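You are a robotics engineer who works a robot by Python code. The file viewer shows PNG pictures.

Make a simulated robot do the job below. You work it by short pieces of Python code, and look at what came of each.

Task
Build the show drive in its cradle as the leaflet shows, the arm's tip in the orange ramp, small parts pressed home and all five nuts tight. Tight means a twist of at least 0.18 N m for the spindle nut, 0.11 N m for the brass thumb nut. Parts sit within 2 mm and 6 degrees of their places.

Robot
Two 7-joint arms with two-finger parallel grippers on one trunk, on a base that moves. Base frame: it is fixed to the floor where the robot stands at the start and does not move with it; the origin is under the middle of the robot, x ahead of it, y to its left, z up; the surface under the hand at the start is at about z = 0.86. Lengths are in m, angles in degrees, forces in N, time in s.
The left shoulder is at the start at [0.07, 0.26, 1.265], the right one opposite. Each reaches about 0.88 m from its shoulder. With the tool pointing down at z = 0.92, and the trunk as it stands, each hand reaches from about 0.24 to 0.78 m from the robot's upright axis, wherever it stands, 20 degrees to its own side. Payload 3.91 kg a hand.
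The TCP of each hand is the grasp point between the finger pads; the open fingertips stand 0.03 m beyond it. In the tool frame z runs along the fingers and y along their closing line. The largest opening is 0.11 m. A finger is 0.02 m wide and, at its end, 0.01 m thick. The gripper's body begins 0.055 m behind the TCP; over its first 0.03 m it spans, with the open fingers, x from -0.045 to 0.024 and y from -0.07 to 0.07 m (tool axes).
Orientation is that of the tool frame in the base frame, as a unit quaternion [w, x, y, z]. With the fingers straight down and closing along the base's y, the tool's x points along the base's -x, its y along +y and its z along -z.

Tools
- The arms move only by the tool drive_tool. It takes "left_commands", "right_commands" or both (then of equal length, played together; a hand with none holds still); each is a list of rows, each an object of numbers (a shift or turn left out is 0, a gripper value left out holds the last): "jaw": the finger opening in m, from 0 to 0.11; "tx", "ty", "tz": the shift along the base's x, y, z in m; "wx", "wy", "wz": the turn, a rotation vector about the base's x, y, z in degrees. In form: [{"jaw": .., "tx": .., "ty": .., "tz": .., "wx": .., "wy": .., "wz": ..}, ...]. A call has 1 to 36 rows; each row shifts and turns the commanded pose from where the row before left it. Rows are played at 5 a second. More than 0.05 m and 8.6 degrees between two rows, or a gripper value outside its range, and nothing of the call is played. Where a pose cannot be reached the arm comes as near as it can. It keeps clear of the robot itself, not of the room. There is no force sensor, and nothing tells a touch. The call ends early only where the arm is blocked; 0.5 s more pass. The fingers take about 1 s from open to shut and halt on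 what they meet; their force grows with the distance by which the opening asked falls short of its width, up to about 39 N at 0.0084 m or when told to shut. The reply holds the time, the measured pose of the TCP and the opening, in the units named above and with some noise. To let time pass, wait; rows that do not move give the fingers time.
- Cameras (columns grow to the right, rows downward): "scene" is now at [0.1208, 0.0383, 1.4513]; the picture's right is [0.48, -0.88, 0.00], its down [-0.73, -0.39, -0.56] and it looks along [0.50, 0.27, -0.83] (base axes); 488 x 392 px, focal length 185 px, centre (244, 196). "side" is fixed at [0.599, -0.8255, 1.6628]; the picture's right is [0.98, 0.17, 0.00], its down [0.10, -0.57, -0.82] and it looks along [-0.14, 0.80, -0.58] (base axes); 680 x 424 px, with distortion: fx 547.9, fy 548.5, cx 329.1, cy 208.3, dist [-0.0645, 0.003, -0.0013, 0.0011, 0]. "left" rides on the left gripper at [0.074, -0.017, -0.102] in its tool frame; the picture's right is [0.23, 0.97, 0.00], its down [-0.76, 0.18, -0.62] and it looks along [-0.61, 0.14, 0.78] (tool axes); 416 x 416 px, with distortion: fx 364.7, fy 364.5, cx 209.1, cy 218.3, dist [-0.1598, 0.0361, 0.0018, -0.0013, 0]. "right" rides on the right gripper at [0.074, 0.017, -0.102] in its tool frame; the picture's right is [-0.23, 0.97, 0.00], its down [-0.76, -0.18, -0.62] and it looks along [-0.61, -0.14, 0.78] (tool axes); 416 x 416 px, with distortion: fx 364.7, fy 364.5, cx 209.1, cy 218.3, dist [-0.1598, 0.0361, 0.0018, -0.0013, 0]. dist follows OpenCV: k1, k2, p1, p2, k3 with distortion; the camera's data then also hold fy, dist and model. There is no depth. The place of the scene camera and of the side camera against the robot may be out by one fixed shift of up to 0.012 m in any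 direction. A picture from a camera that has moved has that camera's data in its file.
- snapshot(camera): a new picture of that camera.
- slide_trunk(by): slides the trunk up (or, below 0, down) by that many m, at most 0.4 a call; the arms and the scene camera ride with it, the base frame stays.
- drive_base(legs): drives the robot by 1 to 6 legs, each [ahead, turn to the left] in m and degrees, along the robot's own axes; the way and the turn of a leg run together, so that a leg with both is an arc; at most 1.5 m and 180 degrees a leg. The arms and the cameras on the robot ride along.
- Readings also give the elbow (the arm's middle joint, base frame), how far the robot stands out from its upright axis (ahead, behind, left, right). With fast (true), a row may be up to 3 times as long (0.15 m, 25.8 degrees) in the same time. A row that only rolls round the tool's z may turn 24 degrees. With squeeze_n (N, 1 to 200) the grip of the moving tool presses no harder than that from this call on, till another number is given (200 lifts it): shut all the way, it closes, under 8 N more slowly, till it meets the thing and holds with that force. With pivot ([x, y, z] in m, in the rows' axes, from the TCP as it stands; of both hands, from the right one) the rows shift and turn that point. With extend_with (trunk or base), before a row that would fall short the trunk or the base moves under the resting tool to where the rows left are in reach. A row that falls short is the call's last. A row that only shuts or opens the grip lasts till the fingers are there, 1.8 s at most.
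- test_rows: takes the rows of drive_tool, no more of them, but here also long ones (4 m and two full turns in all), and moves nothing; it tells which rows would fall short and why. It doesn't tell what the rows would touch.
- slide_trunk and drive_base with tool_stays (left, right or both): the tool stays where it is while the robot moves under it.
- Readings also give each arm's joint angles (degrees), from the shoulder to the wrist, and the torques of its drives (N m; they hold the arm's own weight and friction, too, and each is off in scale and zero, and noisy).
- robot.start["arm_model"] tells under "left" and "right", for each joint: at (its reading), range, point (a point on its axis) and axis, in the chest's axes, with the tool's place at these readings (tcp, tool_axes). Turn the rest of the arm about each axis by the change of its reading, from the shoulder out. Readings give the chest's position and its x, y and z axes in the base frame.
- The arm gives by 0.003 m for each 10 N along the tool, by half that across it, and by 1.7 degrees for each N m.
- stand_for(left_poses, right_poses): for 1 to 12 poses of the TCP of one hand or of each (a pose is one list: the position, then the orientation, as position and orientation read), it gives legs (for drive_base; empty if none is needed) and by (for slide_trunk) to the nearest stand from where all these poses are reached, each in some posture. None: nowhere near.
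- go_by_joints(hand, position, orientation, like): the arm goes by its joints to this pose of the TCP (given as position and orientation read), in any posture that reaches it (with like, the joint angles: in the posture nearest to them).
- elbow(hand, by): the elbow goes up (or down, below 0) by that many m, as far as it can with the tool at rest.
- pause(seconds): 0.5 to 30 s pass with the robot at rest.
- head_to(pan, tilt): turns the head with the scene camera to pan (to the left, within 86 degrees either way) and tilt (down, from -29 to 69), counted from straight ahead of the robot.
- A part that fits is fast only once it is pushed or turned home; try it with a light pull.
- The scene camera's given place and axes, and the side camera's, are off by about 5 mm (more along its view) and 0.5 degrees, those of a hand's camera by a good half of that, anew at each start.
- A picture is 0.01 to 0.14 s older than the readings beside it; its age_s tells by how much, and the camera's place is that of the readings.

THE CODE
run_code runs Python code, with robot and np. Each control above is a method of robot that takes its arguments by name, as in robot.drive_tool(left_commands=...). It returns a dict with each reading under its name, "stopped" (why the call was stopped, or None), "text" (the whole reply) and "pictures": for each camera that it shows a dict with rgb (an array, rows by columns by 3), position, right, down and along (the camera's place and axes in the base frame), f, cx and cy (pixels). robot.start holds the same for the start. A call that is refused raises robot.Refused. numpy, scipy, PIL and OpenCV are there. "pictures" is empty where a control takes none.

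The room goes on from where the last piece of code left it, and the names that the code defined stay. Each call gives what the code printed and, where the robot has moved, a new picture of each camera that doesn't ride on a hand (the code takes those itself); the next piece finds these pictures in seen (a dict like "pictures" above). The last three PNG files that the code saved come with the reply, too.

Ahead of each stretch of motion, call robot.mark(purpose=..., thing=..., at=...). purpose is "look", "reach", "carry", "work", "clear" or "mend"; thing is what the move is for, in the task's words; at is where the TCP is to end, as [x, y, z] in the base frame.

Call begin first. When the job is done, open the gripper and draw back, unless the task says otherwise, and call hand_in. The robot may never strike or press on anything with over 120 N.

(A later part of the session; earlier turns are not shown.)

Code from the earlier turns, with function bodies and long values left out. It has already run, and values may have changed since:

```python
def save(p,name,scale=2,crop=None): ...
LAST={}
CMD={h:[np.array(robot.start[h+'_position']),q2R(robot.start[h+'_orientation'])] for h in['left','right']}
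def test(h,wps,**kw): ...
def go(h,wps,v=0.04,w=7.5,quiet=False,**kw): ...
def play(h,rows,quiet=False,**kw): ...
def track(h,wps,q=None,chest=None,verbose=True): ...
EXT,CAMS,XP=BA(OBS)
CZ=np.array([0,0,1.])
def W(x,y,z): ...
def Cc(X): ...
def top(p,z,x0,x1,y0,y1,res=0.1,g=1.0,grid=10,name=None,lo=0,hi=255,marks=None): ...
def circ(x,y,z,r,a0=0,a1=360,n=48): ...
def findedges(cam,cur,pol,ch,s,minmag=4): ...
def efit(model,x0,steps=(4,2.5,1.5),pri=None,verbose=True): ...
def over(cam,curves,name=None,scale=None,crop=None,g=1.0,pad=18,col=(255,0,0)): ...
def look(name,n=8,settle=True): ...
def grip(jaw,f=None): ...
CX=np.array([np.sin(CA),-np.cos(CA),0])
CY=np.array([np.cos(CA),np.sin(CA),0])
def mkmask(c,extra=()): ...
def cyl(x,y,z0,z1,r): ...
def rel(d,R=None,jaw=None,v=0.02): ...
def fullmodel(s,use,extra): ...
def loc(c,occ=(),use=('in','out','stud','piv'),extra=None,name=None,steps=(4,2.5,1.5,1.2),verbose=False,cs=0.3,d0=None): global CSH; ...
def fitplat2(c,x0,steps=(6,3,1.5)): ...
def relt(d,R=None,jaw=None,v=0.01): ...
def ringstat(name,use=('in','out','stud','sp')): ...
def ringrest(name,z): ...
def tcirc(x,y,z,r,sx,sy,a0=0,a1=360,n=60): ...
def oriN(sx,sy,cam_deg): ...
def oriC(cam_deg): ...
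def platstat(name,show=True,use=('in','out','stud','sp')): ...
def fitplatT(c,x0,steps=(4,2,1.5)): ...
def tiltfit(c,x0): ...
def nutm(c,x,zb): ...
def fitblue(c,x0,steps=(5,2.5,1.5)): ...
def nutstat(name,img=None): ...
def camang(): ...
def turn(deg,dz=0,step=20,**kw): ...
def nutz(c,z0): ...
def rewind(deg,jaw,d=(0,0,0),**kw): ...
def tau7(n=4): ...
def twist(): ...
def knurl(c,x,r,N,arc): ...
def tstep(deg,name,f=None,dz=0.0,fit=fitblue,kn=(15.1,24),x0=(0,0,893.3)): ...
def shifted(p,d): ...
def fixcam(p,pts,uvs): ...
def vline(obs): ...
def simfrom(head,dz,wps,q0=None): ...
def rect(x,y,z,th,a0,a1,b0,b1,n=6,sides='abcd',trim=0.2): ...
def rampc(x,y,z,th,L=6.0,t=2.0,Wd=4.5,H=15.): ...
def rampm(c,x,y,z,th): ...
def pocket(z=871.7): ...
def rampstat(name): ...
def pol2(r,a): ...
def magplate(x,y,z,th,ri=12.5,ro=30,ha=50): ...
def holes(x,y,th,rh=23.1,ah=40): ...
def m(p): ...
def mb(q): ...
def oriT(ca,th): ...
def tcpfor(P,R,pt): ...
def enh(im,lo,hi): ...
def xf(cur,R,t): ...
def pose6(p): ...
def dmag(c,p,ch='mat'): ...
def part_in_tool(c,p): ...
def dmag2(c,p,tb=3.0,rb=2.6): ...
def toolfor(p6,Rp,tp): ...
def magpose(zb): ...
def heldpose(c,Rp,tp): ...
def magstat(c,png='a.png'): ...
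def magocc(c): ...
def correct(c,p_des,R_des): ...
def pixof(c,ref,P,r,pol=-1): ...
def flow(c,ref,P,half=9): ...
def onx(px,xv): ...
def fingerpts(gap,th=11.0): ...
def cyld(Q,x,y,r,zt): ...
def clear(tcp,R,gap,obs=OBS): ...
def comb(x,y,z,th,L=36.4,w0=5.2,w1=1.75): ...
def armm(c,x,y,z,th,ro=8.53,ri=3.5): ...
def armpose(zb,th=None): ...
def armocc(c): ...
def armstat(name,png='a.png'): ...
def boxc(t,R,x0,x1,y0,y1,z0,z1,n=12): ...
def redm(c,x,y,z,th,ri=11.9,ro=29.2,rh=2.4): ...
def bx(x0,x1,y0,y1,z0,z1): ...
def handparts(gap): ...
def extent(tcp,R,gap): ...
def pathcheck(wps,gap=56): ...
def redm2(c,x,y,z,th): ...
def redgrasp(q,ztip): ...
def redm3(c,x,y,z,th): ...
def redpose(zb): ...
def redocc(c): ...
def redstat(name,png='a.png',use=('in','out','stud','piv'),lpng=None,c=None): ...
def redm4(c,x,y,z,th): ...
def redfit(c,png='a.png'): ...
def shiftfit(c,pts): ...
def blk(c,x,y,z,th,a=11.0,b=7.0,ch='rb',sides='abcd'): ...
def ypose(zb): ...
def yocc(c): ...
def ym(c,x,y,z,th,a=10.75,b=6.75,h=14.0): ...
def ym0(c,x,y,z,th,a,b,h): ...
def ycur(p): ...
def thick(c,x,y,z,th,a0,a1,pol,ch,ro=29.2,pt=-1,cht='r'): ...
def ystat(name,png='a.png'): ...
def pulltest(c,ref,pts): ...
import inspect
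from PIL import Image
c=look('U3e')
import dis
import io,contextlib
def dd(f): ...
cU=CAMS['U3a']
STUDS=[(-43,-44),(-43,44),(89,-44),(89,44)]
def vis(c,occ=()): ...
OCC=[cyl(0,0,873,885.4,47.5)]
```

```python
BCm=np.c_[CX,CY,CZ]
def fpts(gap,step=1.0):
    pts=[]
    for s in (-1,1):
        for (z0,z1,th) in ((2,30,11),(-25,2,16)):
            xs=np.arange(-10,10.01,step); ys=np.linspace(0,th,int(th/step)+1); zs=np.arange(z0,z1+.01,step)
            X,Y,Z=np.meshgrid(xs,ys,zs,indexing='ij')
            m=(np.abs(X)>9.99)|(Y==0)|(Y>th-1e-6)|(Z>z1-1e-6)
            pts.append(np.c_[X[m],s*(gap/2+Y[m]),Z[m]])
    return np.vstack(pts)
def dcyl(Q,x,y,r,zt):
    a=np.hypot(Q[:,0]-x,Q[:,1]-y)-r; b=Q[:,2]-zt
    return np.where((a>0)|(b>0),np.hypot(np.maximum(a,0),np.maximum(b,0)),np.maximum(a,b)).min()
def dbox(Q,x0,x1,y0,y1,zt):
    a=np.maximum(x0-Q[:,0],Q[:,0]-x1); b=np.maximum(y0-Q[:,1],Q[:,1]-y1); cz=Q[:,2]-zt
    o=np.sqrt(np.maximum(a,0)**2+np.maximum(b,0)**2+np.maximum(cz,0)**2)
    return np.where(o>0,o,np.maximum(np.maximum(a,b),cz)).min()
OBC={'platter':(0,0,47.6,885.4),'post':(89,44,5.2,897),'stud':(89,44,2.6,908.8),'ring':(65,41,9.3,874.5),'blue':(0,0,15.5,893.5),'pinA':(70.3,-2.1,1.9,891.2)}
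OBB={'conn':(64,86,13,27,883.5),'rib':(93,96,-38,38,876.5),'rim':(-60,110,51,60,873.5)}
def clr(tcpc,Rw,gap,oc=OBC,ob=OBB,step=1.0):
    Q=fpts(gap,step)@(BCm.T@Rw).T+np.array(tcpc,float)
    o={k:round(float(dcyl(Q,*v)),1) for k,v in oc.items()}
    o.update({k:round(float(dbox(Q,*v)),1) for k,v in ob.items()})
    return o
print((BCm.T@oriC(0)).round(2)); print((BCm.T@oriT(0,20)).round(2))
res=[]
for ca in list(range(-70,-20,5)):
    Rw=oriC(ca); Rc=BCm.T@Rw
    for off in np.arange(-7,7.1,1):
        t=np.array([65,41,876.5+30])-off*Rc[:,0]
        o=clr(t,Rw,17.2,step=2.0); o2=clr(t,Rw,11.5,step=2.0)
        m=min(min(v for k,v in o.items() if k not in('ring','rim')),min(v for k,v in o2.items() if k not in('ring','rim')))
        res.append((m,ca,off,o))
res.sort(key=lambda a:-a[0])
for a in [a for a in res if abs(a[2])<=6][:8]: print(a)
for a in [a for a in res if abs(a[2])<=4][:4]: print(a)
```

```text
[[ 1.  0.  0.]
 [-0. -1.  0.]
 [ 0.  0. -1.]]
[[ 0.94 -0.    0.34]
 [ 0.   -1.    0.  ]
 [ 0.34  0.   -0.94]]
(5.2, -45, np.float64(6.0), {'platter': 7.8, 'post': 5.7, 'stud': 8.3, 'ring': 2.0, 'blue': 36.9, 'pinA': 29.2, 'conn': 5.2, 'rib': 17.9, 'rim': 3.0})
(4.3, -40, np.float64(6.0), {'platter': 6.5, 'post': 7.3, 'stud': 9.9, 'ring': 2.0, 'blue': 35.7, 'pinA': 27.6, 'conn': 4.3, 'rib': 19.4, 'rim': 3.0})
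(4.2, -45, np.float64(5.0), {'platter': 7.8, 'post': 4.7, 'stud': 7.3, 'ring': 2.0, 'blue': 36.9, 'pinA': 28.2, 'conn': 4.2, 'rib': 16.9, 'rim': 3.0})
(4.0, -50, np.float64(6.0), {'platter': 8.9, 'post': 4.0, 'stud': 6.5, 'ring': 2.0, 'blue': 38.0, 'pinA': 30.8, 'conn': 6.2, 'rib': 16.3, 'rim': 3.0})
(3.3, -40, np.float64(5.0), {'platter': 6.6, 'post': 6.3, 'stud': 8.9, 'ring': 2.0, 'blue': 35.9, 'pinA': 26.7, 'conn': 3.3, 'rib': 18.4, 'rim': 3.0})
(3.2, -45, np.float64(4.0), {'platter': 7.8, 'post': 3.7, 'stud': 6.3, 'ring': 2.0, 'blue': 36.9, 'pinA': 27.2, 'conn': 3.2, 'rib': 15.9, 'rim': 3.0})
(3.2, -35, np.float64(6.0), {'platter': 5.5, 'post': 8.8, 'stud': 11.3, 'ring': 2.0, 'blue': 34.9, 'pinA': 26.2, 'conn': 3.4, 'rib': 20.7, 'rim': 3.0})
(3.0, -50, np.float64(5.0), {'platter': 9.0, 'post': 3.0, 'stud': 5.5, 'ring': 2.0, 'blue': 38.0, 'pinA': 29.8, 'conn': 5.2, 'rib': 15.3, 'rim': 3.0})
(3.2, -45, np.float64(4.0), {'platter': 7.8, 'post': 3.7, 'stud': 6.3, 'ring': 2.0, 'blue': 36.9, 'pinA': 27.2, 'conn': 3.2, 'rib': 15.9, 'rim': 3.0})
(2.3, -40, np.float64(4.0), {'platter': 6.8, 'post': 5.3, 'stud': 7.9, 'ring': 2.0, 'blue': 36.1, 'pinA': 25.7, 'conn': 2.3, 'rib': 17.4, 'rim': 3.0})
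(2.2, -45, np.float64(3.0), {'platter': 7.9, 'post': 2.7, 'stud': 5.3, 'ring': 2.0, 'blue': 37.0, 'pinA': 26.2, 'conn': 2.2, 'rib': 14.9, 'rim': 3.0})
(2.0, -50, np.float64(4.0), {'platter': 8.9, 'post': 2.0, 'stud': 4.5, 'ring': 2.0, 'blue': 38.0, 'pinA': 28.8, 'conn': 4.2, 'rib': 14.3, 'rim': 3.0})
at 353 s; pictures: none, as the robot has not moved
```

```python
OBC2=dict(OBC); OBC2['cap']=(65,41,6.75,884.6)
OBB2=dict(OBB); OBB2['pocket']=(29.7,50.5,35.9,48.1,871.7)
gx,gz=np.meshgrid(np.arange(32.25,48,0.5),np.arange(869.75,890,0.5))
def overlap(t,Rc,H):
    Q=np.c_[gx.ravel(),np.full(gx.size,42.),gz.ravel()]
    q=(Q-t)@Rc
    m=(np.abs(q[:,0])<10)&(q[:,2]<30)&(Q[:,2]<869.5+H)
    return m.sum()*0.25,(Q[m].mean(0) if m.any() else np.zeros(3))
best={}
for lean in range(-40,41,5):
    Rw=oriT(0,lean); Rc=BCm.T@Rw
    F=fpts(10.5,1.0)@Rc.T
    zl=F[:,2].min(); F=F[F[:,2]<zl+40]
    for x0 in np.arange(34,60,0.5):
        for z0 in np.arange(874,884,0.5):
            sx=10 if Rc[2,0]<0 else -10
            t=np.array([x0,42,z0])-Rc@np.array([sx,0,30.])
            Q=F+t
            Q=Q[Q[:,2]<910]
            m=min(dcyl(Q,*OBC2['platter']),dcyl(Q,*OBC2['cap']))
            if m<1.0: continue
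            m=min(m,dcyl(Q,*OBC2['ring']),dbox(Q,*OBB2['conn']),dcyl(Q,*OBC2['post']),dcyl(Q,*OBC2['stud']),dbox(Q,*OBB2['pocket']))
            for mm in (1.0,1.5,2.0):
                if m>=mm:
                    a,cen=overlap(t,Rc,15)
                    if a>best.get((mm,lean),(0,))[0]: best[(mm,lean)]=(a,x0,z0,cen.round(1),round(m,1),t.round(1))
for k in sorted(best): print(k,best[k])
```

```text
(1.0, -40) (np.float64(11.75), np.float64(50.5), np.float64(878.0), array([ 46.2,  42. , 883. ]), np.float64(1.0), array([ 62.1,  42. , 907.4]))
(1.0, -35) (np.float64(8.25), np.float64(51.0), np.float64(879.0), array([ 46.3,  42. , 883.4]), np.float64(1.1), array([ 60. ,  42. , 909.3]))
(1.0, -30) (np.float64(5.5), np.float64(48.0), np.float64(882.0), array([ 46.6,  42. , 883.6]), np.float64(1.1), array([ 54.3,  42. , 913. ]))
(1.0, -25) (np.float64(3.0), np.float64(51.0), np.float64(881.5), array([ 46.8,  42. , 883.9]), np.float64(1.1), array([ 54.6,  42. , 912.9]))
(1.0, -20) (np.float64(1.25), np.float64(49.5), np.float64(883.0), array([ 47.2,  42. , 884.2]), np.float64(1.0), array([ 50.4,  42. , 914.6]))
(1.0, 10) (np.float64(9.25), np.float64(42.0), np.float64(882.5), array([ 44.5,  42. , 883.7]), np.float64(1.0), array([ 46.6,  42. , 913.8]))
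(1.0, 15) (np.float64(16.75), np.float64(42.5), np.float64(881.0), array([ 44.7,  42. , 883.1]), np.float64(1.0), array([ 44.4,  42. , 912.6]))
(1.0, 20) (np.float64(20.25), np.float64(43.5), np.float64(880.0), array([ 45.1,  42. , 882.7]), np.float64(1.2), array([ 42.6,  42. , 911.6]))
(1.0, 25) (np.float64(23.25), np.float64(44.5), np.float64(879.0), array([ 45.4,  42. , 882.3]), np.float64(1.3), array([ 40.9,  42. , 910.4]))
(1.0, 30) (np.float64(24.0), np.float64(46.0), np.float64(878.0), array([ 45.9,  42. , 881.9]), np.float64(1.1), array([ 39.7,  42. , 909. ]))
(1.0, 35) (np.float64(23.75), np.float64(46.5), np.float64(878.0), array([ 45.8,  42. , 882. ]), np.float64(1.0), array([ 37.5,  42. , 908.3]))
(1.0, 40) (np.float64(19.75), np.float64(48.5), np.float64(877.0), array([ 46.1,  42. , 882.2]), np.float64(1.0), array([ 36.9,  42. , 906.4]))
(1.5, -40) (np.float64(8.0), np.float64(49.0), np.float64(880.0), array([ 46.5,  42. , 883.3]), np.float64(1.5), array([ 60.6,  42. , 909.4]))
(1.5, -35) (np.float64(5.25), np.float64(50.5), np.float64(880.0), array([ 46.7,  42. , 883.6]), np.float64(1.5), array([ 59.5,  42. , 910.3]))
(1.5, -30) (np.float64(3.25), np.float64(52.5), np.float64(880.0), array([ 46.9,  42. , 883.8]), np.float64(1.5), array([ 58.8,  42. , 911. ]))
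(1.5, -25) (np.float64(1.5), np.float64(51.0), np.float64(882.0), array([ 47.2,  42. , 884.1]), np.float64(1.5), array([ 54.6,  42. , 913.4]))
(1.5, -20) (np.float64(0.25), np.float64(52.5), np.float64(882.5), array([ 47.8,  42. , 884.2]), np.float64(1.6), array([ 53.4,  42. , 914.1]))
(1.5, 10) (np.float64(3.0), np.float64(42.5), np.float64(883.5), array([ 44.4,  42. , 884.1]), np.float64(1.8), array([ 47.1,  42. , 914.8]))
(1.5, 15) (np.float64(10.0), np.float64(43.0), np.float64(882.0), array([ 45. ,  42. , 883.5]), np.float64(1.7), array([ 44.9,  42. , 913.6]))
(1.5, 20) (np.float64(14.25), np.float64(43.5), np.float64(881.0), array([ 45.1,  42. , 883.1]), np.float64(1.5), array([ 42.6,  42. , 912.6]))
(1.5, 25) (np.float64(18.5), np.float64(45.0), np.float64(879.5), array([ 45.7,  42. , 882.5]), np.float64(1.6), array([ 41.4,  42. , 910.9]))
(1.5, 30) (np.float64(21.25), np.float64(46.0), np.float64(878.5), array([ 45.9,  42. , 882.1]), np.float64(1.5), array([ 39.7,  42. , 909.5]))
(1.5, 35) (np.float64(18.25), np.float64(47.0), np.float64(878.5), array([ 46.2,  42. , 882.2]), np.float64(1.6), array([ 38. ,  42. , 908.8]))
(1.5, 40) (np.float64(15.25), np.float64(47.5), np.float64(879.0), array([ 46.3,  42. , 882.5]), np.float64(1.5), array([ 35.9,  42. , 908.4]))
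(2.0, -40) (np.float64(5.0), np.float64(50.5), np.float64(879.5), array([ 46.9,  42. , 883.5]), np.float64(2.1), array([ 62.1,  42. , 908.9]))
(2.0, -35) (np.float64(3.0), np.float64(48.0), np.float64(882.5), array([ 47. ,  42. , 883.8]), np.float64(2.1), array([ 57. ,  42. , 912.8]))
(2.0, -30) (np.float64(1.5), np.float64(51.0), np.float64(881.5), array([ 47.2,  42. , 884.1]), np.float64(2.0), array([ 57.3,  42. , 912.5]))
(2.0, -25) (np.float64(0.25), np.float64(49.0), np.float64(883.5), array([ 47.8,  42. , 884.2]), np.float64(2.0), array([ 52.6,  42. , 914.9]))
(2.0, 15) (np.float64(7.0), np.float64(43.5), np.float64(882.5), array([ 45.3,  42. , 883.8]), np.float64(2.1), array([ 45.4,  42. , 914.1]))
(2.0, 20) (np.float64(10.75), np.float64(44.0), np.float64(881.5), array([ 45.4,  42. , 883.4]), np.float64(2.1), array([ 43.1,  42. , 913.1]))
(2.0, 25) (np.float64(13.5), np.float64(45.0), np.float64(880.5), array([ 45.8,  42. , 882.9]), np.float64(2.1), array([ 41.4,  42. , 911.9]))
(2.0, 30) (np.float64(14.0), np.float64(46.5), np.float64(879.5), array([ 46.4,  42. , 882.5]), np.float64(2.1), array([ 40.2,  42. , 910.5]))
(2.0, 35) (np.float64(13.5), np.float64(47.0), np.float64(879.5), array([ 46.4,  42. , 882.6]), np.float64(2.1), array([ 38. ,  42. , 909.8]))
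(2.0, 40) (np.float64(10.5), np.float64(47.5), np.float64(880.0), array([ 46.6,  42. , 882.9]), np.float64(2.1), array([ 35.9,  42. , 909.4]))
at 353 s; pictures: none, as the robot has not moved
```

```python
best={}
for lean in range(-10,31,5):
    Rw=oriT(0,lean); Rc=BCm.T@Rw
    F=fpts(10.5,1.0)@Rc.T
    zl=F[:,2].min(); F=F[F[:,2]<zl+40]
    for x0 in np.arange(38,66,0.5):
        for z0 in np.arange(874,882,1.0):
            sx=10 if Rc[2,0]<-1e-6 else -10
            t=np.array([x0,42,z0])-Rc@np.array([sx,0,30.])
            Q=F+t
            m=min(dcyl(Q,*OBC2['platter']),dbox(Q,*OBB2['conn']))
            if m<1.0: continue
            m=min(m,dcyl(Q,*OBC2['ring']),dcyl(Q,*OBC2['post']),dcyl(Q,*OBC2['stud']),dbox(Q,*OBB2['pocket']))
            for mm in (1.0,1.5,2.0):
                if m>=mm:
                    a,cen=overlap(t,Rc,15)
                    if a>best.get((mm,lean),(0,))[0]: best[(mm,lean)]=(float(a),float(x0),float(z0),cen.round(1),round(float(m),1),t.round(1))
for k in sorted(best): print(k,best[k])
print('cap second')
for H in (15,18):
  out=[]
  for ca in range(-60,-9,5):
    for lean in range(-30,31,10):
        Rw=oriT(ca,lean); Rc=BCm.T@Rw
        F=fpts(16.8,2.0)@Rc.T; F2=fpts(12,2.0)@Rc.T
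        F=np.vstack([F,F2]); zl=F[:,2].min(); F=F[F[:,2]<zl+36]
        for xt in np.arange(-9,9.1,1):
            for zc in (876,877,878,879,880,881,882):
                t=np.array([65,41,zc])-Rc@np.array([xt,0,30.])
                top_=(np.array([65,41,884.5])-t)@Rc
                if abs(top_[0])>8.5 or abs(xt)>8.5: continue
                Q=F+t
                m=min(dbox(Q,*OBB2['conn']),dbox(Q,32,48.1,38.4,45.6,869.5+H))
                if m<0.8: continue
                m=min(m,dcyl(Q,*OBC2['platter']),dcyl(Q,*OBC2['ring']),dcyl(Q,*OBC2['post']),dcyl(Q,*OBC2['stud']))
                out.append((round(float(m),1),zc,ca,lean,float(xt),round(float(top_[0]),1)))
  for zc in (876,877,878,879,880,881,882):
    o=sorted([a for a in out if a[1]==zc],key=lambda a:-a[0])[:3]; print(H,o)
```

```text
(1.0, -10) (35.25, 61.0, 876.0, array([ 45. ,  42. , 881.6]), 1.1, array([ 56.4,  42. , 907.3]))
(1.0, -5) (43.5, 61.5, 876.0, array([ 45. ,  42. , 880.9]), 1.3, array([ 54.2,  42. , 906.8]))
(1.0, 0) (55.25, 41.5, 876.0, array([ 44.8,  42. , 880.2]), 1.2, array([ 51.5,  42. , 906. ]))
(1.0, 5) (54.75, 42.5, 875.0, array([ 45.,  42., 880.]), 1.3, array([ 49.8,  42. , 905.8]))
(1.0, 10) (46.75, 43.0, 876.0, array([ 45.1,  42. , 880.6]), 1.1, array([ 47.6,  42. , 907.3]))
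(1.0, 15) (38.75, 43.5, 877.0, array([ 45.1,  42. , 881.2]), 1.0, array([ 45.4,  42. , 908.6]))
(1.0, 20) (30.75, 44.0, 878.0, array([ 45.2,  42. , 881.8]), 1.0, array([ 43.1,  42. , 909.6]))
(1.0, 25) (30.25, 45.5, 877.0, array([ 45.7,  42. , 881.4]), 1.2, array([ 41.9,  42. , 908.4]))
(1.0, 30) (30.75, 47.5, 875.0, array([ 46. ,  42. , 881.1]), 1.0, array([ 41.2,  42. , 906. ]))
(1.5, -10) (3.0, 62.0, 881.0, array([ 46.1,  42. , 884.1]), 1.5, array([ 57.4,  42. , 912.3]))
(1.5, -5) (28.75, 62.0, 878.0, array([ 45.2,  42. , 881.9]), 1.6, array([ 54.7,  42. , 908.8]))
(1.5, 0) (51.0, 42.0, 876.0, array([ 45. ,  42. , 880.2]), 1.5, array([ 52.,  42., 906.]))
(1.5, 5) (36.25, 42.5, 878.0, array([ 45.1,  42. , 881.4]), 1.6, array([ 49.8,  42. , 908.8]))
(1.5, 10) (16.5, 43.0, 881.0, array([ 45.2,  42. , 883. ]), 1.6, array([ 47.6,  42. , 912.3]))
(1.5, 15) (20.25, 43.5, 880.0, array([ 45.3,  42. , 882.6]), 1.7, array([ 45.4,  42. , 911.6]))
(1.5, 20) (22.5, 44.5, 879.0, array([ 45.6,  42. , 882.2]), 1.8, array([ 43.6,  42. , 910.6]))
(1.5, 25) (27.0, 46.0, 877.0, array([ 45.9,  42. , 881.5]), 1.6, array([ 42.4,  42. , 908.4]))
(1.5, 30) (25.0, 47.5, 876.0, array([ 46.2,  42. , 881.5]), 1.6, array([ 41.2,  42. , 907. ]))
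(2.0, 15) (13.5, 44.0, 881.0, array([ 45.6,  42. , 883. ]), 2.3, array([ 45.9,  42. , 912.6]))
(2.0, 20) (20.25, 45.0, 879.0, array([ 45.9,  42. , 882.2]), 2.2, array([ 44.1,  42. , 910.6]))
(2.0, 25) (19.0, 46.5, 878.0, array([ 46.3,  42. , 881.9]), 2.4, array([ 42.9,  42. , 909.4]))
(2.0, 30) (19.75, 47.5, 877.0, array([ 46.4,  42. , 881.8]), 2.0, array([ 41.2,  42. , 908. ]))
cap second
15 []
15 []
15 [(-2.3, 878, -60, 30, -8.0, -4.8), (-2.3, 878, -35, -30, 8.0, 4.7), (-2.4, 878, -35, -30, 7.0, 3.7)]
15 [(-1.5, 879, -30, -30, 8.0, 5.2), (-1.7, 879, -40, 30, -5.0, -2.3), (-2.1, 879, -40, -30, 7.0, 4.2)]
15 [(1.0, 880, -35, 30, -3.0, -0.7), (1.0, 880, -25, -20, 8.0, 6.5), (0.9, 880, -25, -20, 7.0, 5.5)]
15 [(1.9, 881, -25, -20, 8.0, 6.8), (1.5, 881, -35, 30, -3.0, -1.2), (1.5, 881, -35, 30, -2.0, -0.3)]
15 [(2.4, 882, -25, -20, 8.0, 7.1), (2.3, 882, -30, -20, 8.0, 7.1), (2.2, 882, -30, -20, 7.0, 6.1)]
18 []
18 []
18 []
18 [(-1.7, 879, -40, 30, -5.0, -2.3), (-3.2, 879, -55, 30, -8.0, -5.2), (-3.4, 879, -40, 30, -7.0, -4.2)]
18 [(0.8, 880, -35, 30, -3.0, -0.7), (-0.2, 880, -35, 30, -5.0, -2.8), (-0.3, 880, -25, -30, 8.0, 5.8)]
18 [(1.1, 881, -30, 30, -4.0, -2.2), (1.0, 881, -30, 30, -5.0, -3.2), (1.0, 881, -30, 30, -3.0, -1.2)]
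18 [(1.9, 882, -30, 30, -3.0, -1.7), (1.8, 882, -30, 30, -4.0, -2.7), (1.5, 882, -35, 30, -3.0, -1.7)]
at 353 s; pictures: none, as the robot has not moved
```

```python
top(CAMS['S1a'],865,-200,-20,20,200,res=0.2,name='a.png')
top(CAMS['H1'],865,-200,-20,20,200,res=0.2,name='b.png')
Rg=oriC(-5); 
pc0=tcpfor((-103,98,866),Rg,(4.5,0,23.5))
print(Cc(pc0))
p0=CMD['left'][0].copy()
wps=[(p0+[0,0,0.032],CMD['left'][1],0.0487,0.08),(pc0+[0,0,0.055],Rg,0.03,0.2),(pc0,Rg,0.03,0.05)]
track('left',wps); r=test('left',wps); print(r['text'][:300]); print(pathcheck(wps,48))
```

```text
[[-107.48287614   98.39220084  889.5       ]]
[0.359 0.031 0.949] True [  66.   57. -111.  135.  -68.  -38.  -42.] max elbow v 0.238
[0.47  0.216 0.946] True [  67.   83. -107.  108.  -53.  -14. -145.] max elbow v 0.353
[0.47  0.216 0.891] True [  61.   78. -110.  100.  -42.  -14. -147.] max elbow v 0.345
every row is in reach
every row is in reach
{'leaflet': (97.5, 'fingers'), 'glass': (291.9, 'housing')}
97.5
at 353 s; pictures: scene, side, a.png, b.png
```

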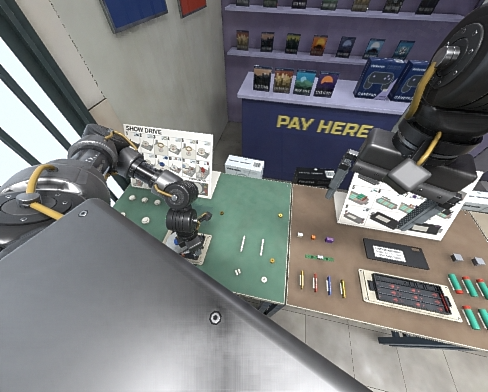

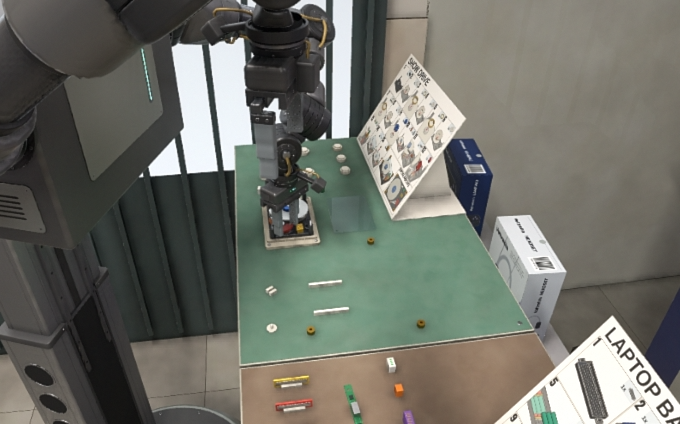

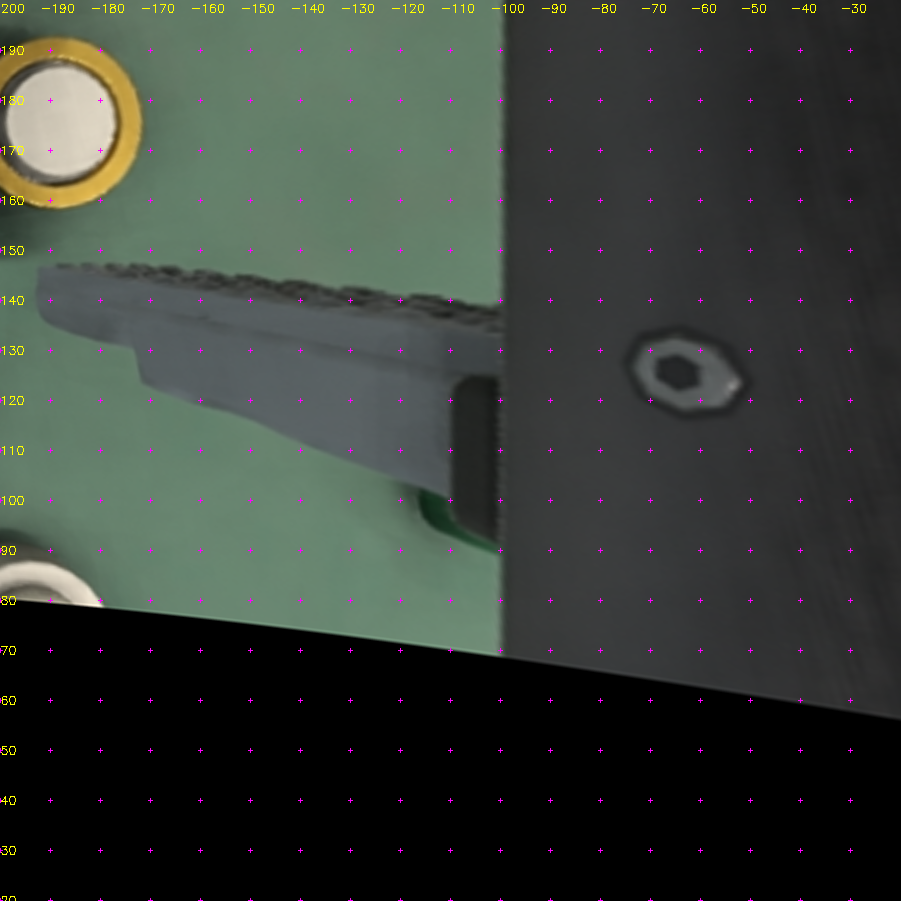

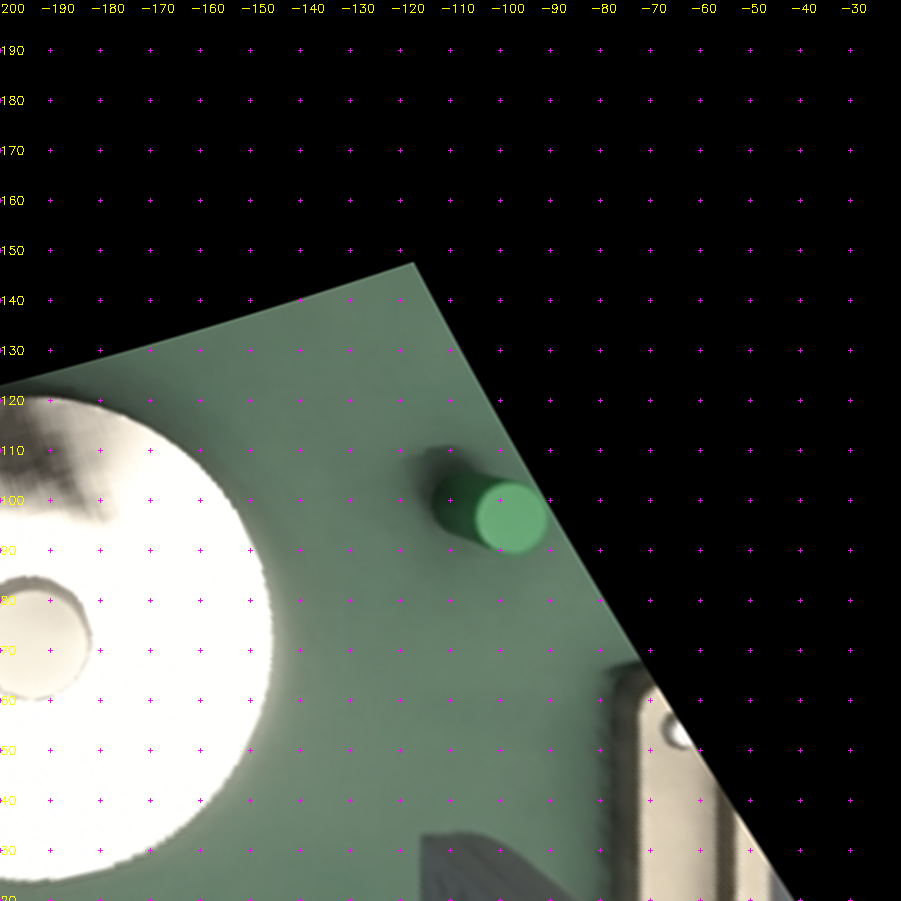

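```python
robot.mark(purpose='clear',thing='red upper magnet',at=[float(v) for v in p0+[0,0,0.032]])
grip(0.0487,200)
Rg=oriC(0)
pc0=tcpfor((-103,98,858.3),Rg,(4.5,0,37))
r=go('left',[(p0+[0,0,0.032],CMD['left'][1],0.0487,0.08)])
robot.mark(purpose='reach',thing='green cap',at=[float(v) for v in pc0])
pm=W(-60,70,947)
r=go('left',[(pm,oriC(8),0.034,0.2),(pc0+[0,0,0.028],Rg,0.030,0.12)],w=8.4)
c=look('C1a'); save(c,'a.png',2)
top(c,873.3,-130,-75,70,125,res=0.07,grid=5,name='b.png')
```

```text
left t=353.8 pos [0.3293 0.1461 0.9163] err mm [-0.5  0.2 -0.7] rot err [-0.7   0.17  0.08] gap 0.0489 q [60.4, 57.2, -110.4, 129.3, -61.2, -39.9, -51.1] tau [11.29, 6.68, 2.73, 3.15, 0.18, -0.02, -0.07]
left t=354.5 pos [0.3328 0.1453 0.9489] err mm [ 3.  -0.6 -0.1] rot err [-0.73  0.06  0.08] gap 0.0489 q [65.0, 57.7, -110.0, 134.8, -67.4, -37.8, -43.8] tau [11.23, 5.75, 2.47, 2.84, 0.01, 0.06, -0.03]
Traceback (most recent call last):
  File "code201", line 8, in <module>
    r=go('left',[(pm,oriC(8),0.034,0.2),(pc0+[0,0,0.028],Rg,0.030,0.12)],w=8.4)
  File "code6", line 37, in go
    return play(h,rows,quiet,**kw)
  File "code6", line 42, in play
    r=upd(robot.drive_tool(**{h+'_commands':part},**kw))
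          ~~~~~~~~~~~~~~~~^^^^^^^^^^^^^^^^^^^^^^^^^^^^^
Refused: row 6 steps farther than a row can; nothing moved
at 355 s; pictures: scene, side
```

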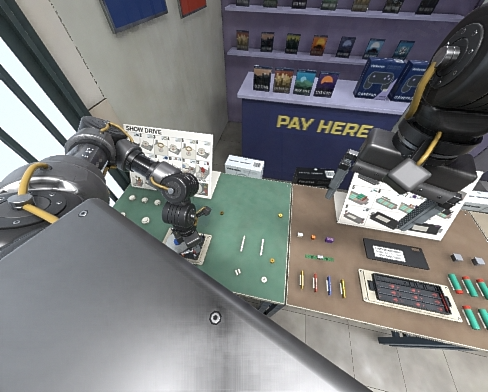

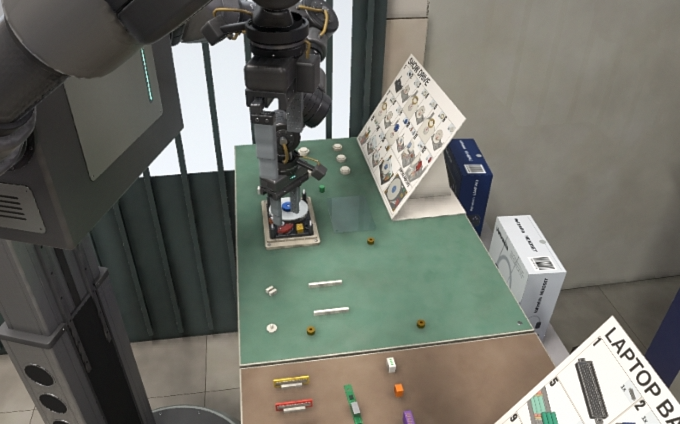

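```python
print(CMD['left'][0], LAST['left_position'], p0+[0,0,0.032], camang())
print(dd(go)); print(dd(play))
```

```text
[0.32976648 0.14593798 0.94895134] [0.3328, 0.1453, 0.9489] [0.32976648 0.14593798 0.94895134] 44.242227956308575
mkrows + NULL CMD h 0 CMD h 1 wps, v w CALL rows, p R play + NULL h, rows quiet kw CALL
None r range + NULL 0 len + NULL rows CALL 36 CALL (to L5) i rows, i i 36 (+) part upd + NULL robot drive_tool  h '_commands' (+) part kw CALL CALL r part (to L3) row CMD h 0 np array + NULL|self row get + NULL|self 'tx' 0 CALL row get + NULL|self 'ty' 0 CALL row get + NULL|self 'tz' 0 CALL CALL (+) CMD h 0 Rot from_rotvec + NULL|self row get + NULL|self 'wx' 0 CALL row get + NULL|self 'wy' 0 CALL row get + NULL|self 'wz' 0 CALL True 'degrees', CALL as_matrix + NULL|self CALL CMD h 1 (@) CMD h 1 (to L2) r 'stopped' (to L4) (to L1) print + NULL 'STOPPED' r 'stopped' r 'text' CALL (to L6) quiet (to L7) status + NULL h CALL r
at 355 s; pictures: none, as the robot has not moved
```

```python
r=go('left',[(pm,oriC(8),0.034,0.04),(pc0+[0,0,0.028],Rg,0.030,0.025)],w=8.4)
c=look('C1a'); save(c,'a.png',2)
top(c,873.3,-130,-75,70,125,res=0.07,grid=5,name='b.png')
```

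```text
left t=357.3 pos [0.3751 0.3555 0.9237] err mm [ 1.9 -1.8 -1.4] rot err [-0.19  0.13  0.05] gap 0.0299 q [61.3, 80.8, -104.4, 104.6, -49.0, -14.1, -140.5] tau [7.97, 9.49, 4.05, 0.16, 0.19, 0.01, -0.11]
C1a tcp(chassis mm) [-105.2   99.4  921.6] vs cmd [ 2.1 -1.8 -1.7] rot [-0.17  0.08  0.06] gap 0.0299 elbow v 0.345
at 358 s; pictures: scene, side, a.png, b.png
```

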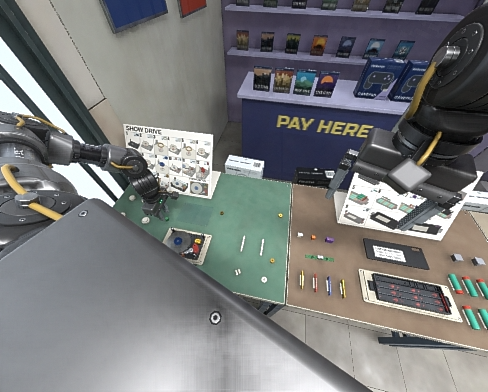

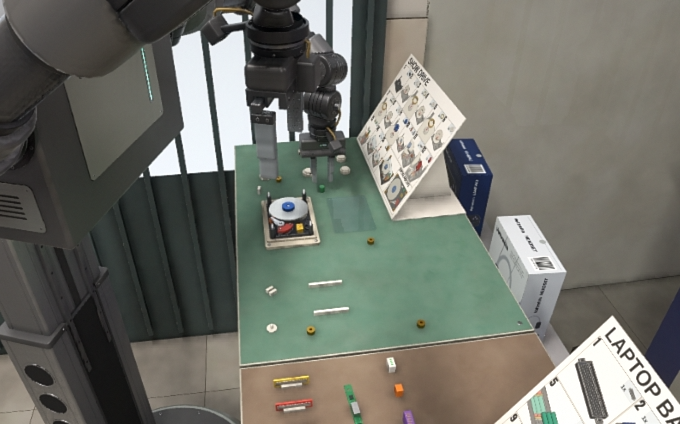

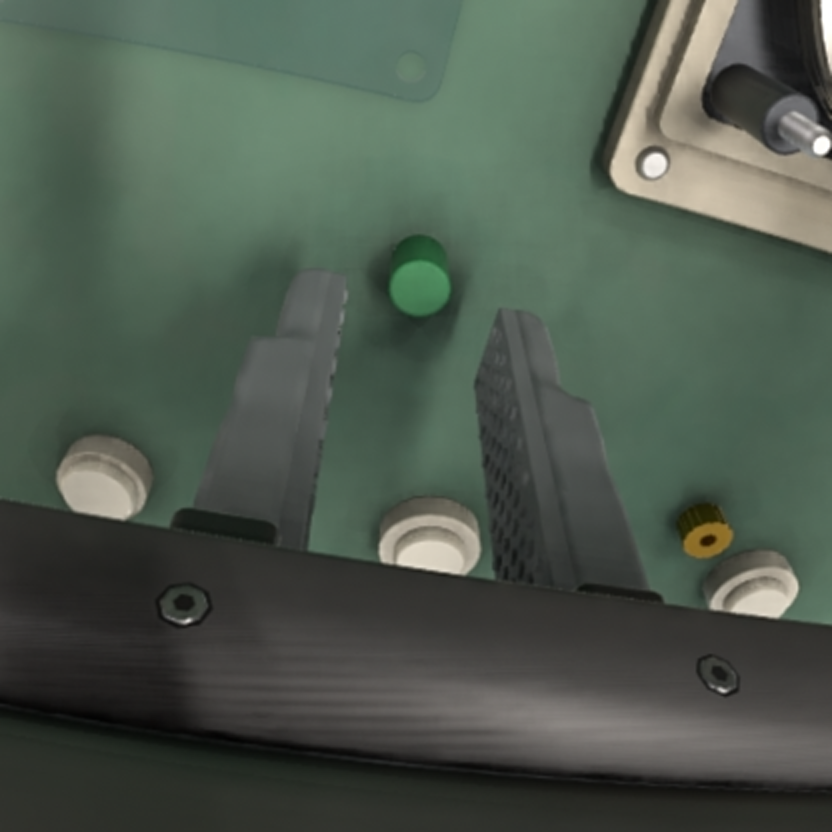

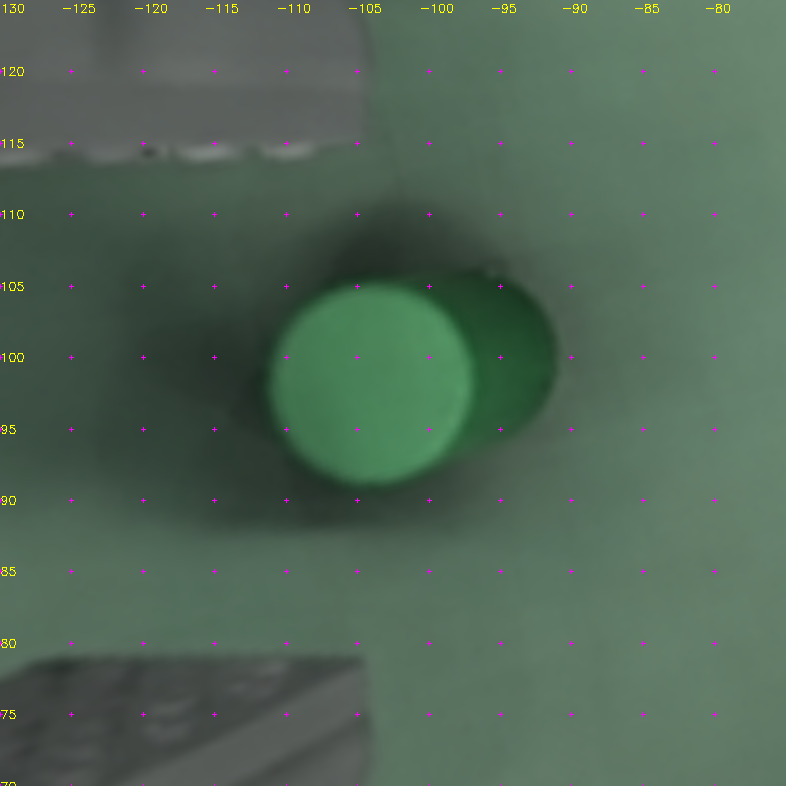

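```python
try:
    cl=loc(c,OCC,cs=0.3,name='c.png')
except Exception as e: print(e)
def capm(x,c=c):
    return [(c,circ(x[0],x[1],x[2],x[3]),-1,'g'),(c,circ(x[0],x[1],858.3,x[3],-50,70,16),1,'g')]
mkmask(c)
x=efit(capm,[-104,98.1,873.3,7],steps=(3,2,1.5))
over(c,[q[1] for q in capm(x)],'a.png',scale=8,crop=(170,100,250,180))
c2=CAMS['H1']; 
x2=efit(lambda x:[(c2,circ(x[0],x[1],x[2],x[3],-170,0+20,24),-1,'g'),(c2,circ(x[0],x[1],x[2],x[3],60,190,24),-1,'g'),(c2,circ(x[0],x[1],858.3,x[3],150,240,16),1,'g')],[-103,98,873.3,7],steps=(3,2,1.5))
```

```text
OpenCV(4.12.0) /io/opencv/modules/imgproc/src/drawing.cpp:2404: error: (-215:Assertion failed) points.checkVector(2, CV_32S) >= 0 in function 'fillConvexPoly'

fit [-103.95   98.19  873.44    6.91] sd [0.06 0.03 0.13 0.02] n [48, 16] med px [0.1, 0.1]
a.png crop (170, 100, 250, 180) scale 8
fit [-103.53   98.22  873.87    6.64] sd [0.07 0.05 0.12 0.04] n [21, 24, 16] med px [0.2, 0.09, 0.02]
at 358 s; pictures: a.png
```

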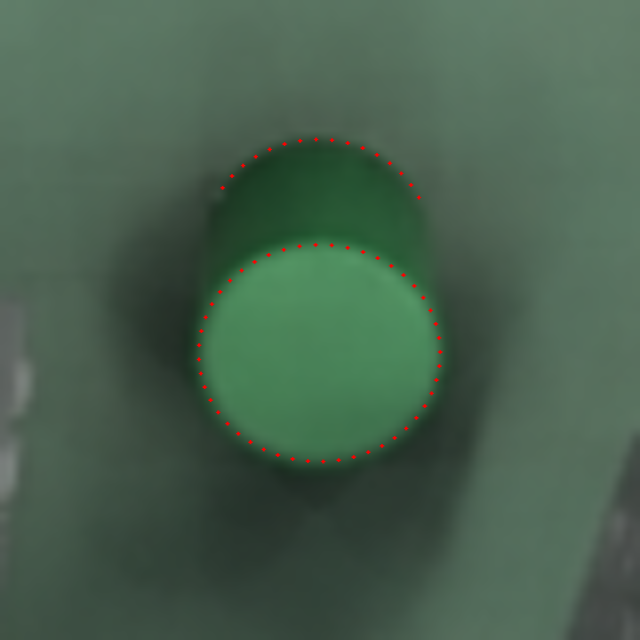

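```python
tg=tcpfor((x[0],x[1],858.3),Rg,(4.5,0,37))
p_,R_=correct(c,tg,Rg)
d=(Cc(p_)-Cc(CMD['left'][0]))[0]; print('move',d)
assert np.hypot(d[0],d[1])<6 and -31<d[2]<-24
r=go('left',[(p_+[0,0,0.012],R_,0.024,0.015),(p_,R_,0.022,0.012)])
c=look('C1b'); mkmask(c)
x=efit(lambda y:[(c,circ(y[0],y[1],y[2],6.9),-1,'g'),(c,circ(y[0],y[1],y[2]-15.1,6.9,-50,70,16),1,'g')],[-104,98.1,873.4],steps=(6,3,2,1.5))
t,R=c['tcp']; print('cap bottom in tool',(R.T@(W(x[0],x[1],x[2]-15.1)-t))*1000)
over(c,[circ(x[0],x[1],x[2],6.9),circ(x[0],x[1],x[2]-15.1,6.9,-50,70,16)],'a.png',scale=5,crop=(120,90,300,270))
```

```text
move [ -3.29565111  -1.24672507 -26.3465346 ]
left t=358.9 pos [0.3722 0.3597 0.8976] err mm [ 1.2 -0.3 -1.2] rot err [-0.38  0.38 -0.05] gap 0.0221 q [63.4, 78.5, -111.9, 101.4, -43.4, -13.3, -141.8] tau [8.3, 9.37, 3.6, 0.43, 0.14, -0.06, -0.08]
C1b tcp(chassis mm) [-109.9   97.5  896.3] vs cmd [ 1.  -0.6 -0.7] rot [-0.35  0.36 -0.12] gap 0.0221 elbow v 0.337
fit [-103.85   98.54  875.22] sd [0.15 0.05 0.28] n [48, 16] med px [0.11, 0.2]
cap bottom in tool [ 6.02422964 -1.2956811  36.14010899]
a.png crop (120, 90, 300, 270) scale 5
at 359 s; pictures: scene, side, a.png
```

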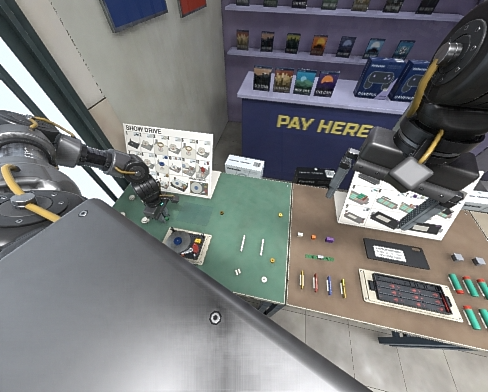

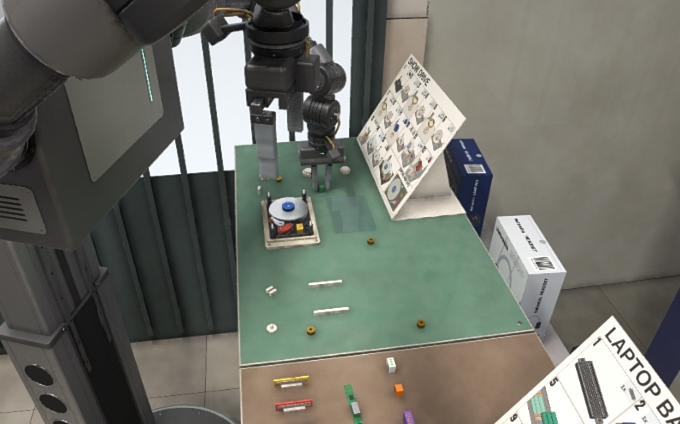

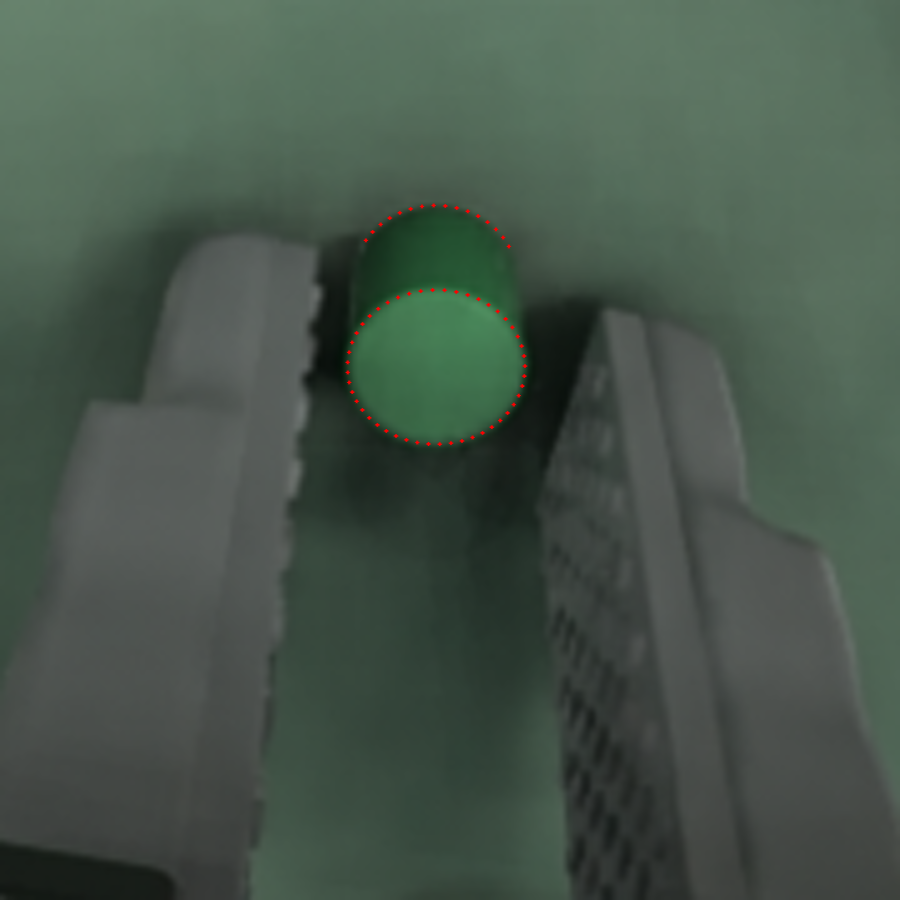

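```python
r=go('left',[rel((0.7,0.7,0),v=0.01)],quiet=True)
grip(0.0,15)
c=look('C1c'); mkmask(c)
def capfit(c,x0,r=6.95):
    x=efit(lambda y:[(c,circ(y[0],y[1],y[2],r,-65,65,20),-1,'g'),(c,circ(y[0],y[1],y[2],r,115,245,20),-1,'g'),(c,circ(y[0],y[1],y[2]-15.0,r,-50,60,16),1,'g')],x0,steps=(5,3,2,1.5))
    return x
x=capfit(c,[-104,98.1,874])
t,R=c['tcp']; print('cap bottom in tool',(R.T@(W(x[0],x[1],x[2]-15.0)-t))*1000)
over(c,[circ(x[0],x[1],x[2],6.95),circ(x[0],x[1],x[2]-15.0,6.95,-50,70,16)],'a.png',scale=5,crop=(120,90,300,270))
```

```text
left t=360.9 pos [0.3725 0.3596 0.8963] err mm [ 0.7  0.  -2.5] rot err [-0.38  0.38 -0.05] gap 0.0133 q [63.3, 78.3, -111.8, 101.1, -43.4, -13.1, -141.8] tau [9.26, 8.81, 3.68, 0.37, 0.05, 0.02, -0.06]
C1c tcp(chassis mm) [-109.7   98.2  894.6] vs cmd [ 0.8 -0.1 -2.3] rot [-0.33  0.42 -0.06] gap 0.0133 elbow v 0.335
fit [-104.87   97.77  873.59] sd [0.22 0.1  0.43] n [12, 8, 15] med px [0.53, 0.18, 0.13]
cap bottom in tool [ 4.82494565  0.15140036 36.03185994]
a.png crop (120, 90, 300, 270) scale 5
at 361 s; pictures: scene, side, a.png
```

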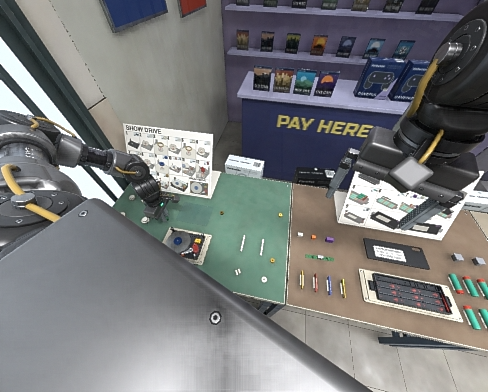

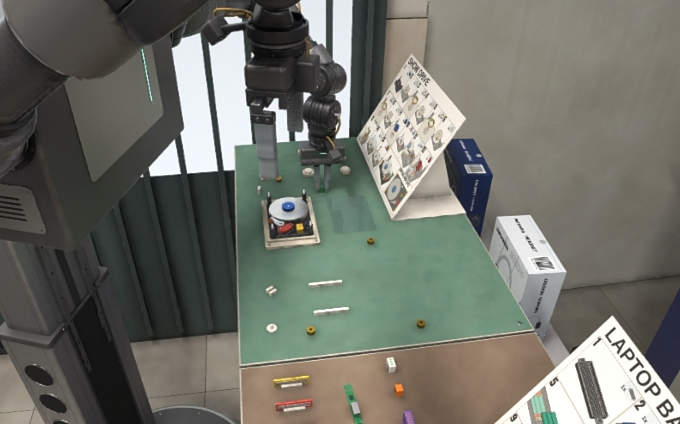

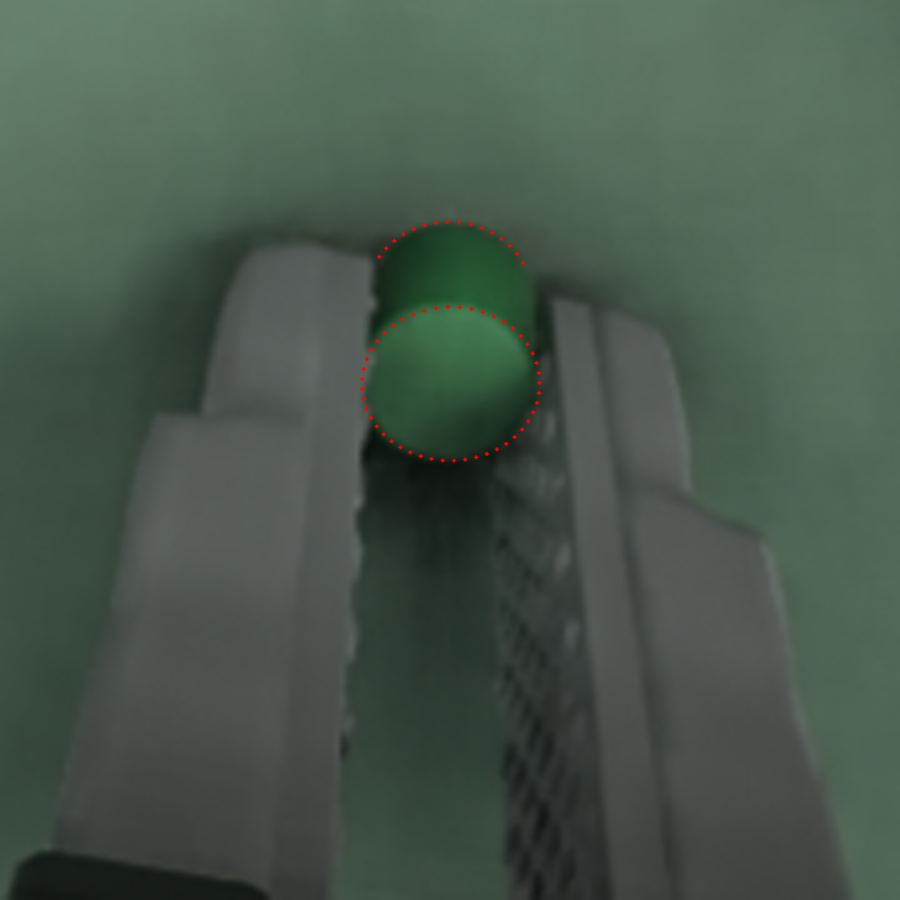

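```python
GR,Gt=part_in_tool(c,np.array([x[0],x[1],x[2]-15.0,0,0,0]))
print(GR.round(3),Gt)
GP=np.array([65,41])
pt,Rt_=toolfor(np.array([65,41,888,-45,0,0]),GR,Gt)
print(Cc(pt), np.degrees(np.arctan2(*(BCm.T@Rt_)[[1,0],0])), (BCm.T@Rt_)[:,2])
p0=CMD['left'][0].copy()
off=np.array([0,0,0.0]) 
wps=[(p0+[0,0,0.03],CMD['left'][1],None,0.015),(W(-60,85,948),oriC(-12),None,0.03),(pt+[0,0,0.022],Rt_,None,0.035),(pt+[0,0,0.002],Rt_,None,0.012)]
track('left',wps); print(test('left',wps)['text'][:100]); print(clr(Cc(pt)[0],Rt_,13.3))
```

```text
[[ 1.    -0.002  0.001]
 [-0.002 -1.     0.006]
 [ 0.001 -0.006 -1.   ]] [ 4.82494565  0.15140036 36.03185994]
[[ 61.84492752  44.71312725 924.02577074]] -45.120038776763046 [-0.00394773 -0.00520116 -0.99997868]
[0.469 0.219 0.929] True [  67.   82. -110.  106.  -49.  -14. -141.] max elbow v 0.35
[0.456 0.169 0.95 ] True [  70.   80. -109.  115.  -55.  -19. -142.] max elbow v 0.346
[0.414 0.047 0.948] True [  70.   62. -111.  127.  -64.  -29. -145.] max elbow v 0.332
[0.414 0.047 0.928] True [  68.   61. -111.  124.  -60.  -30. -149.] max elbow v 0.258
every row is in reach
every row is in reach
{'platter': 13.2, 'post': 4.5, 'stud': 7.1, 'ring': 19.5, 'blue': 42.1, 'pinA': 28.8, 'conn': 11.4, 'rib': 24.1, 'rim': 20.4}
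at 361 s; pictures: scene, side
```

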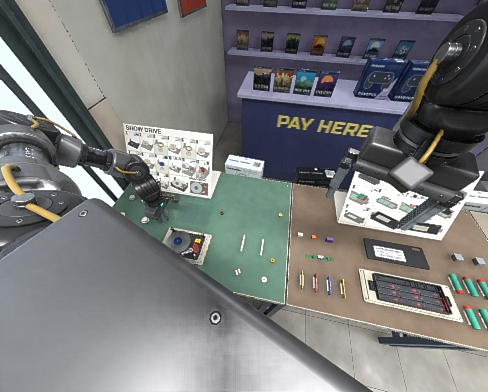

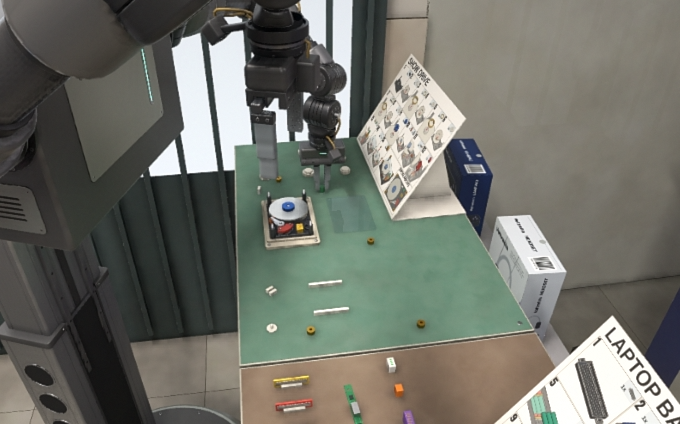

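```python
robot.mark(purpose='carry',thing='green cap',at=[float(v) for v in pt-[0,0,0.0185]])
wps[-1]=(pt+[0,0,0.007],Rt_,None,0.012)
r=go('left',wps,w=8.4)
c=look('C2a')
def held_cyl(c,Rp,tp,r,h):
    p=heldpose(c,Rp,tp); return cyl(p[0],p[1],p[2],p[2]+h,r)
c=loc(c,OCC+[held_cyl(c,GR,Gt,7.2,15)],cs=0.5,name='a.png'); CAMS['C2a']=c
print(heldpose(c,GR,Gt).round(2))
```

```text
left t=364.6 pos [0.3791 0.1804 0.9334] err mm [2.7 0.6 0.6] rot err [0.16 0.49 0.12] gap 0.0133 q [67.1, 61.1, -109.2, 123.6, -61.8, -29.6, -148.0] tau [13.05, 6.51, 3.78, 2.51, 0.01, 0.1, -0.03]
C2a tcp(chassis mm) [ 61.9  46.6 930.8] vs cmd [ 1.8  0.6 -0.2] rot [0.17 0.42 0.02] gap 0.0133 elbow v 0.257
  located tcp [ 62.93  45.21 930.53] tilt/yaw [ 0.76  0.35 44.92] d [ 1.08 -1.36 -0.25 -0.    0.01  0.02] cradle [ 0.33 -0.84  0.06]
a.png crop (0, 0, 416, 300) scale 3
[ 65.91  41.28 894.51 -44.96  -0.35   0.29]
at 365 s; pictures: scene, side, a.png
```

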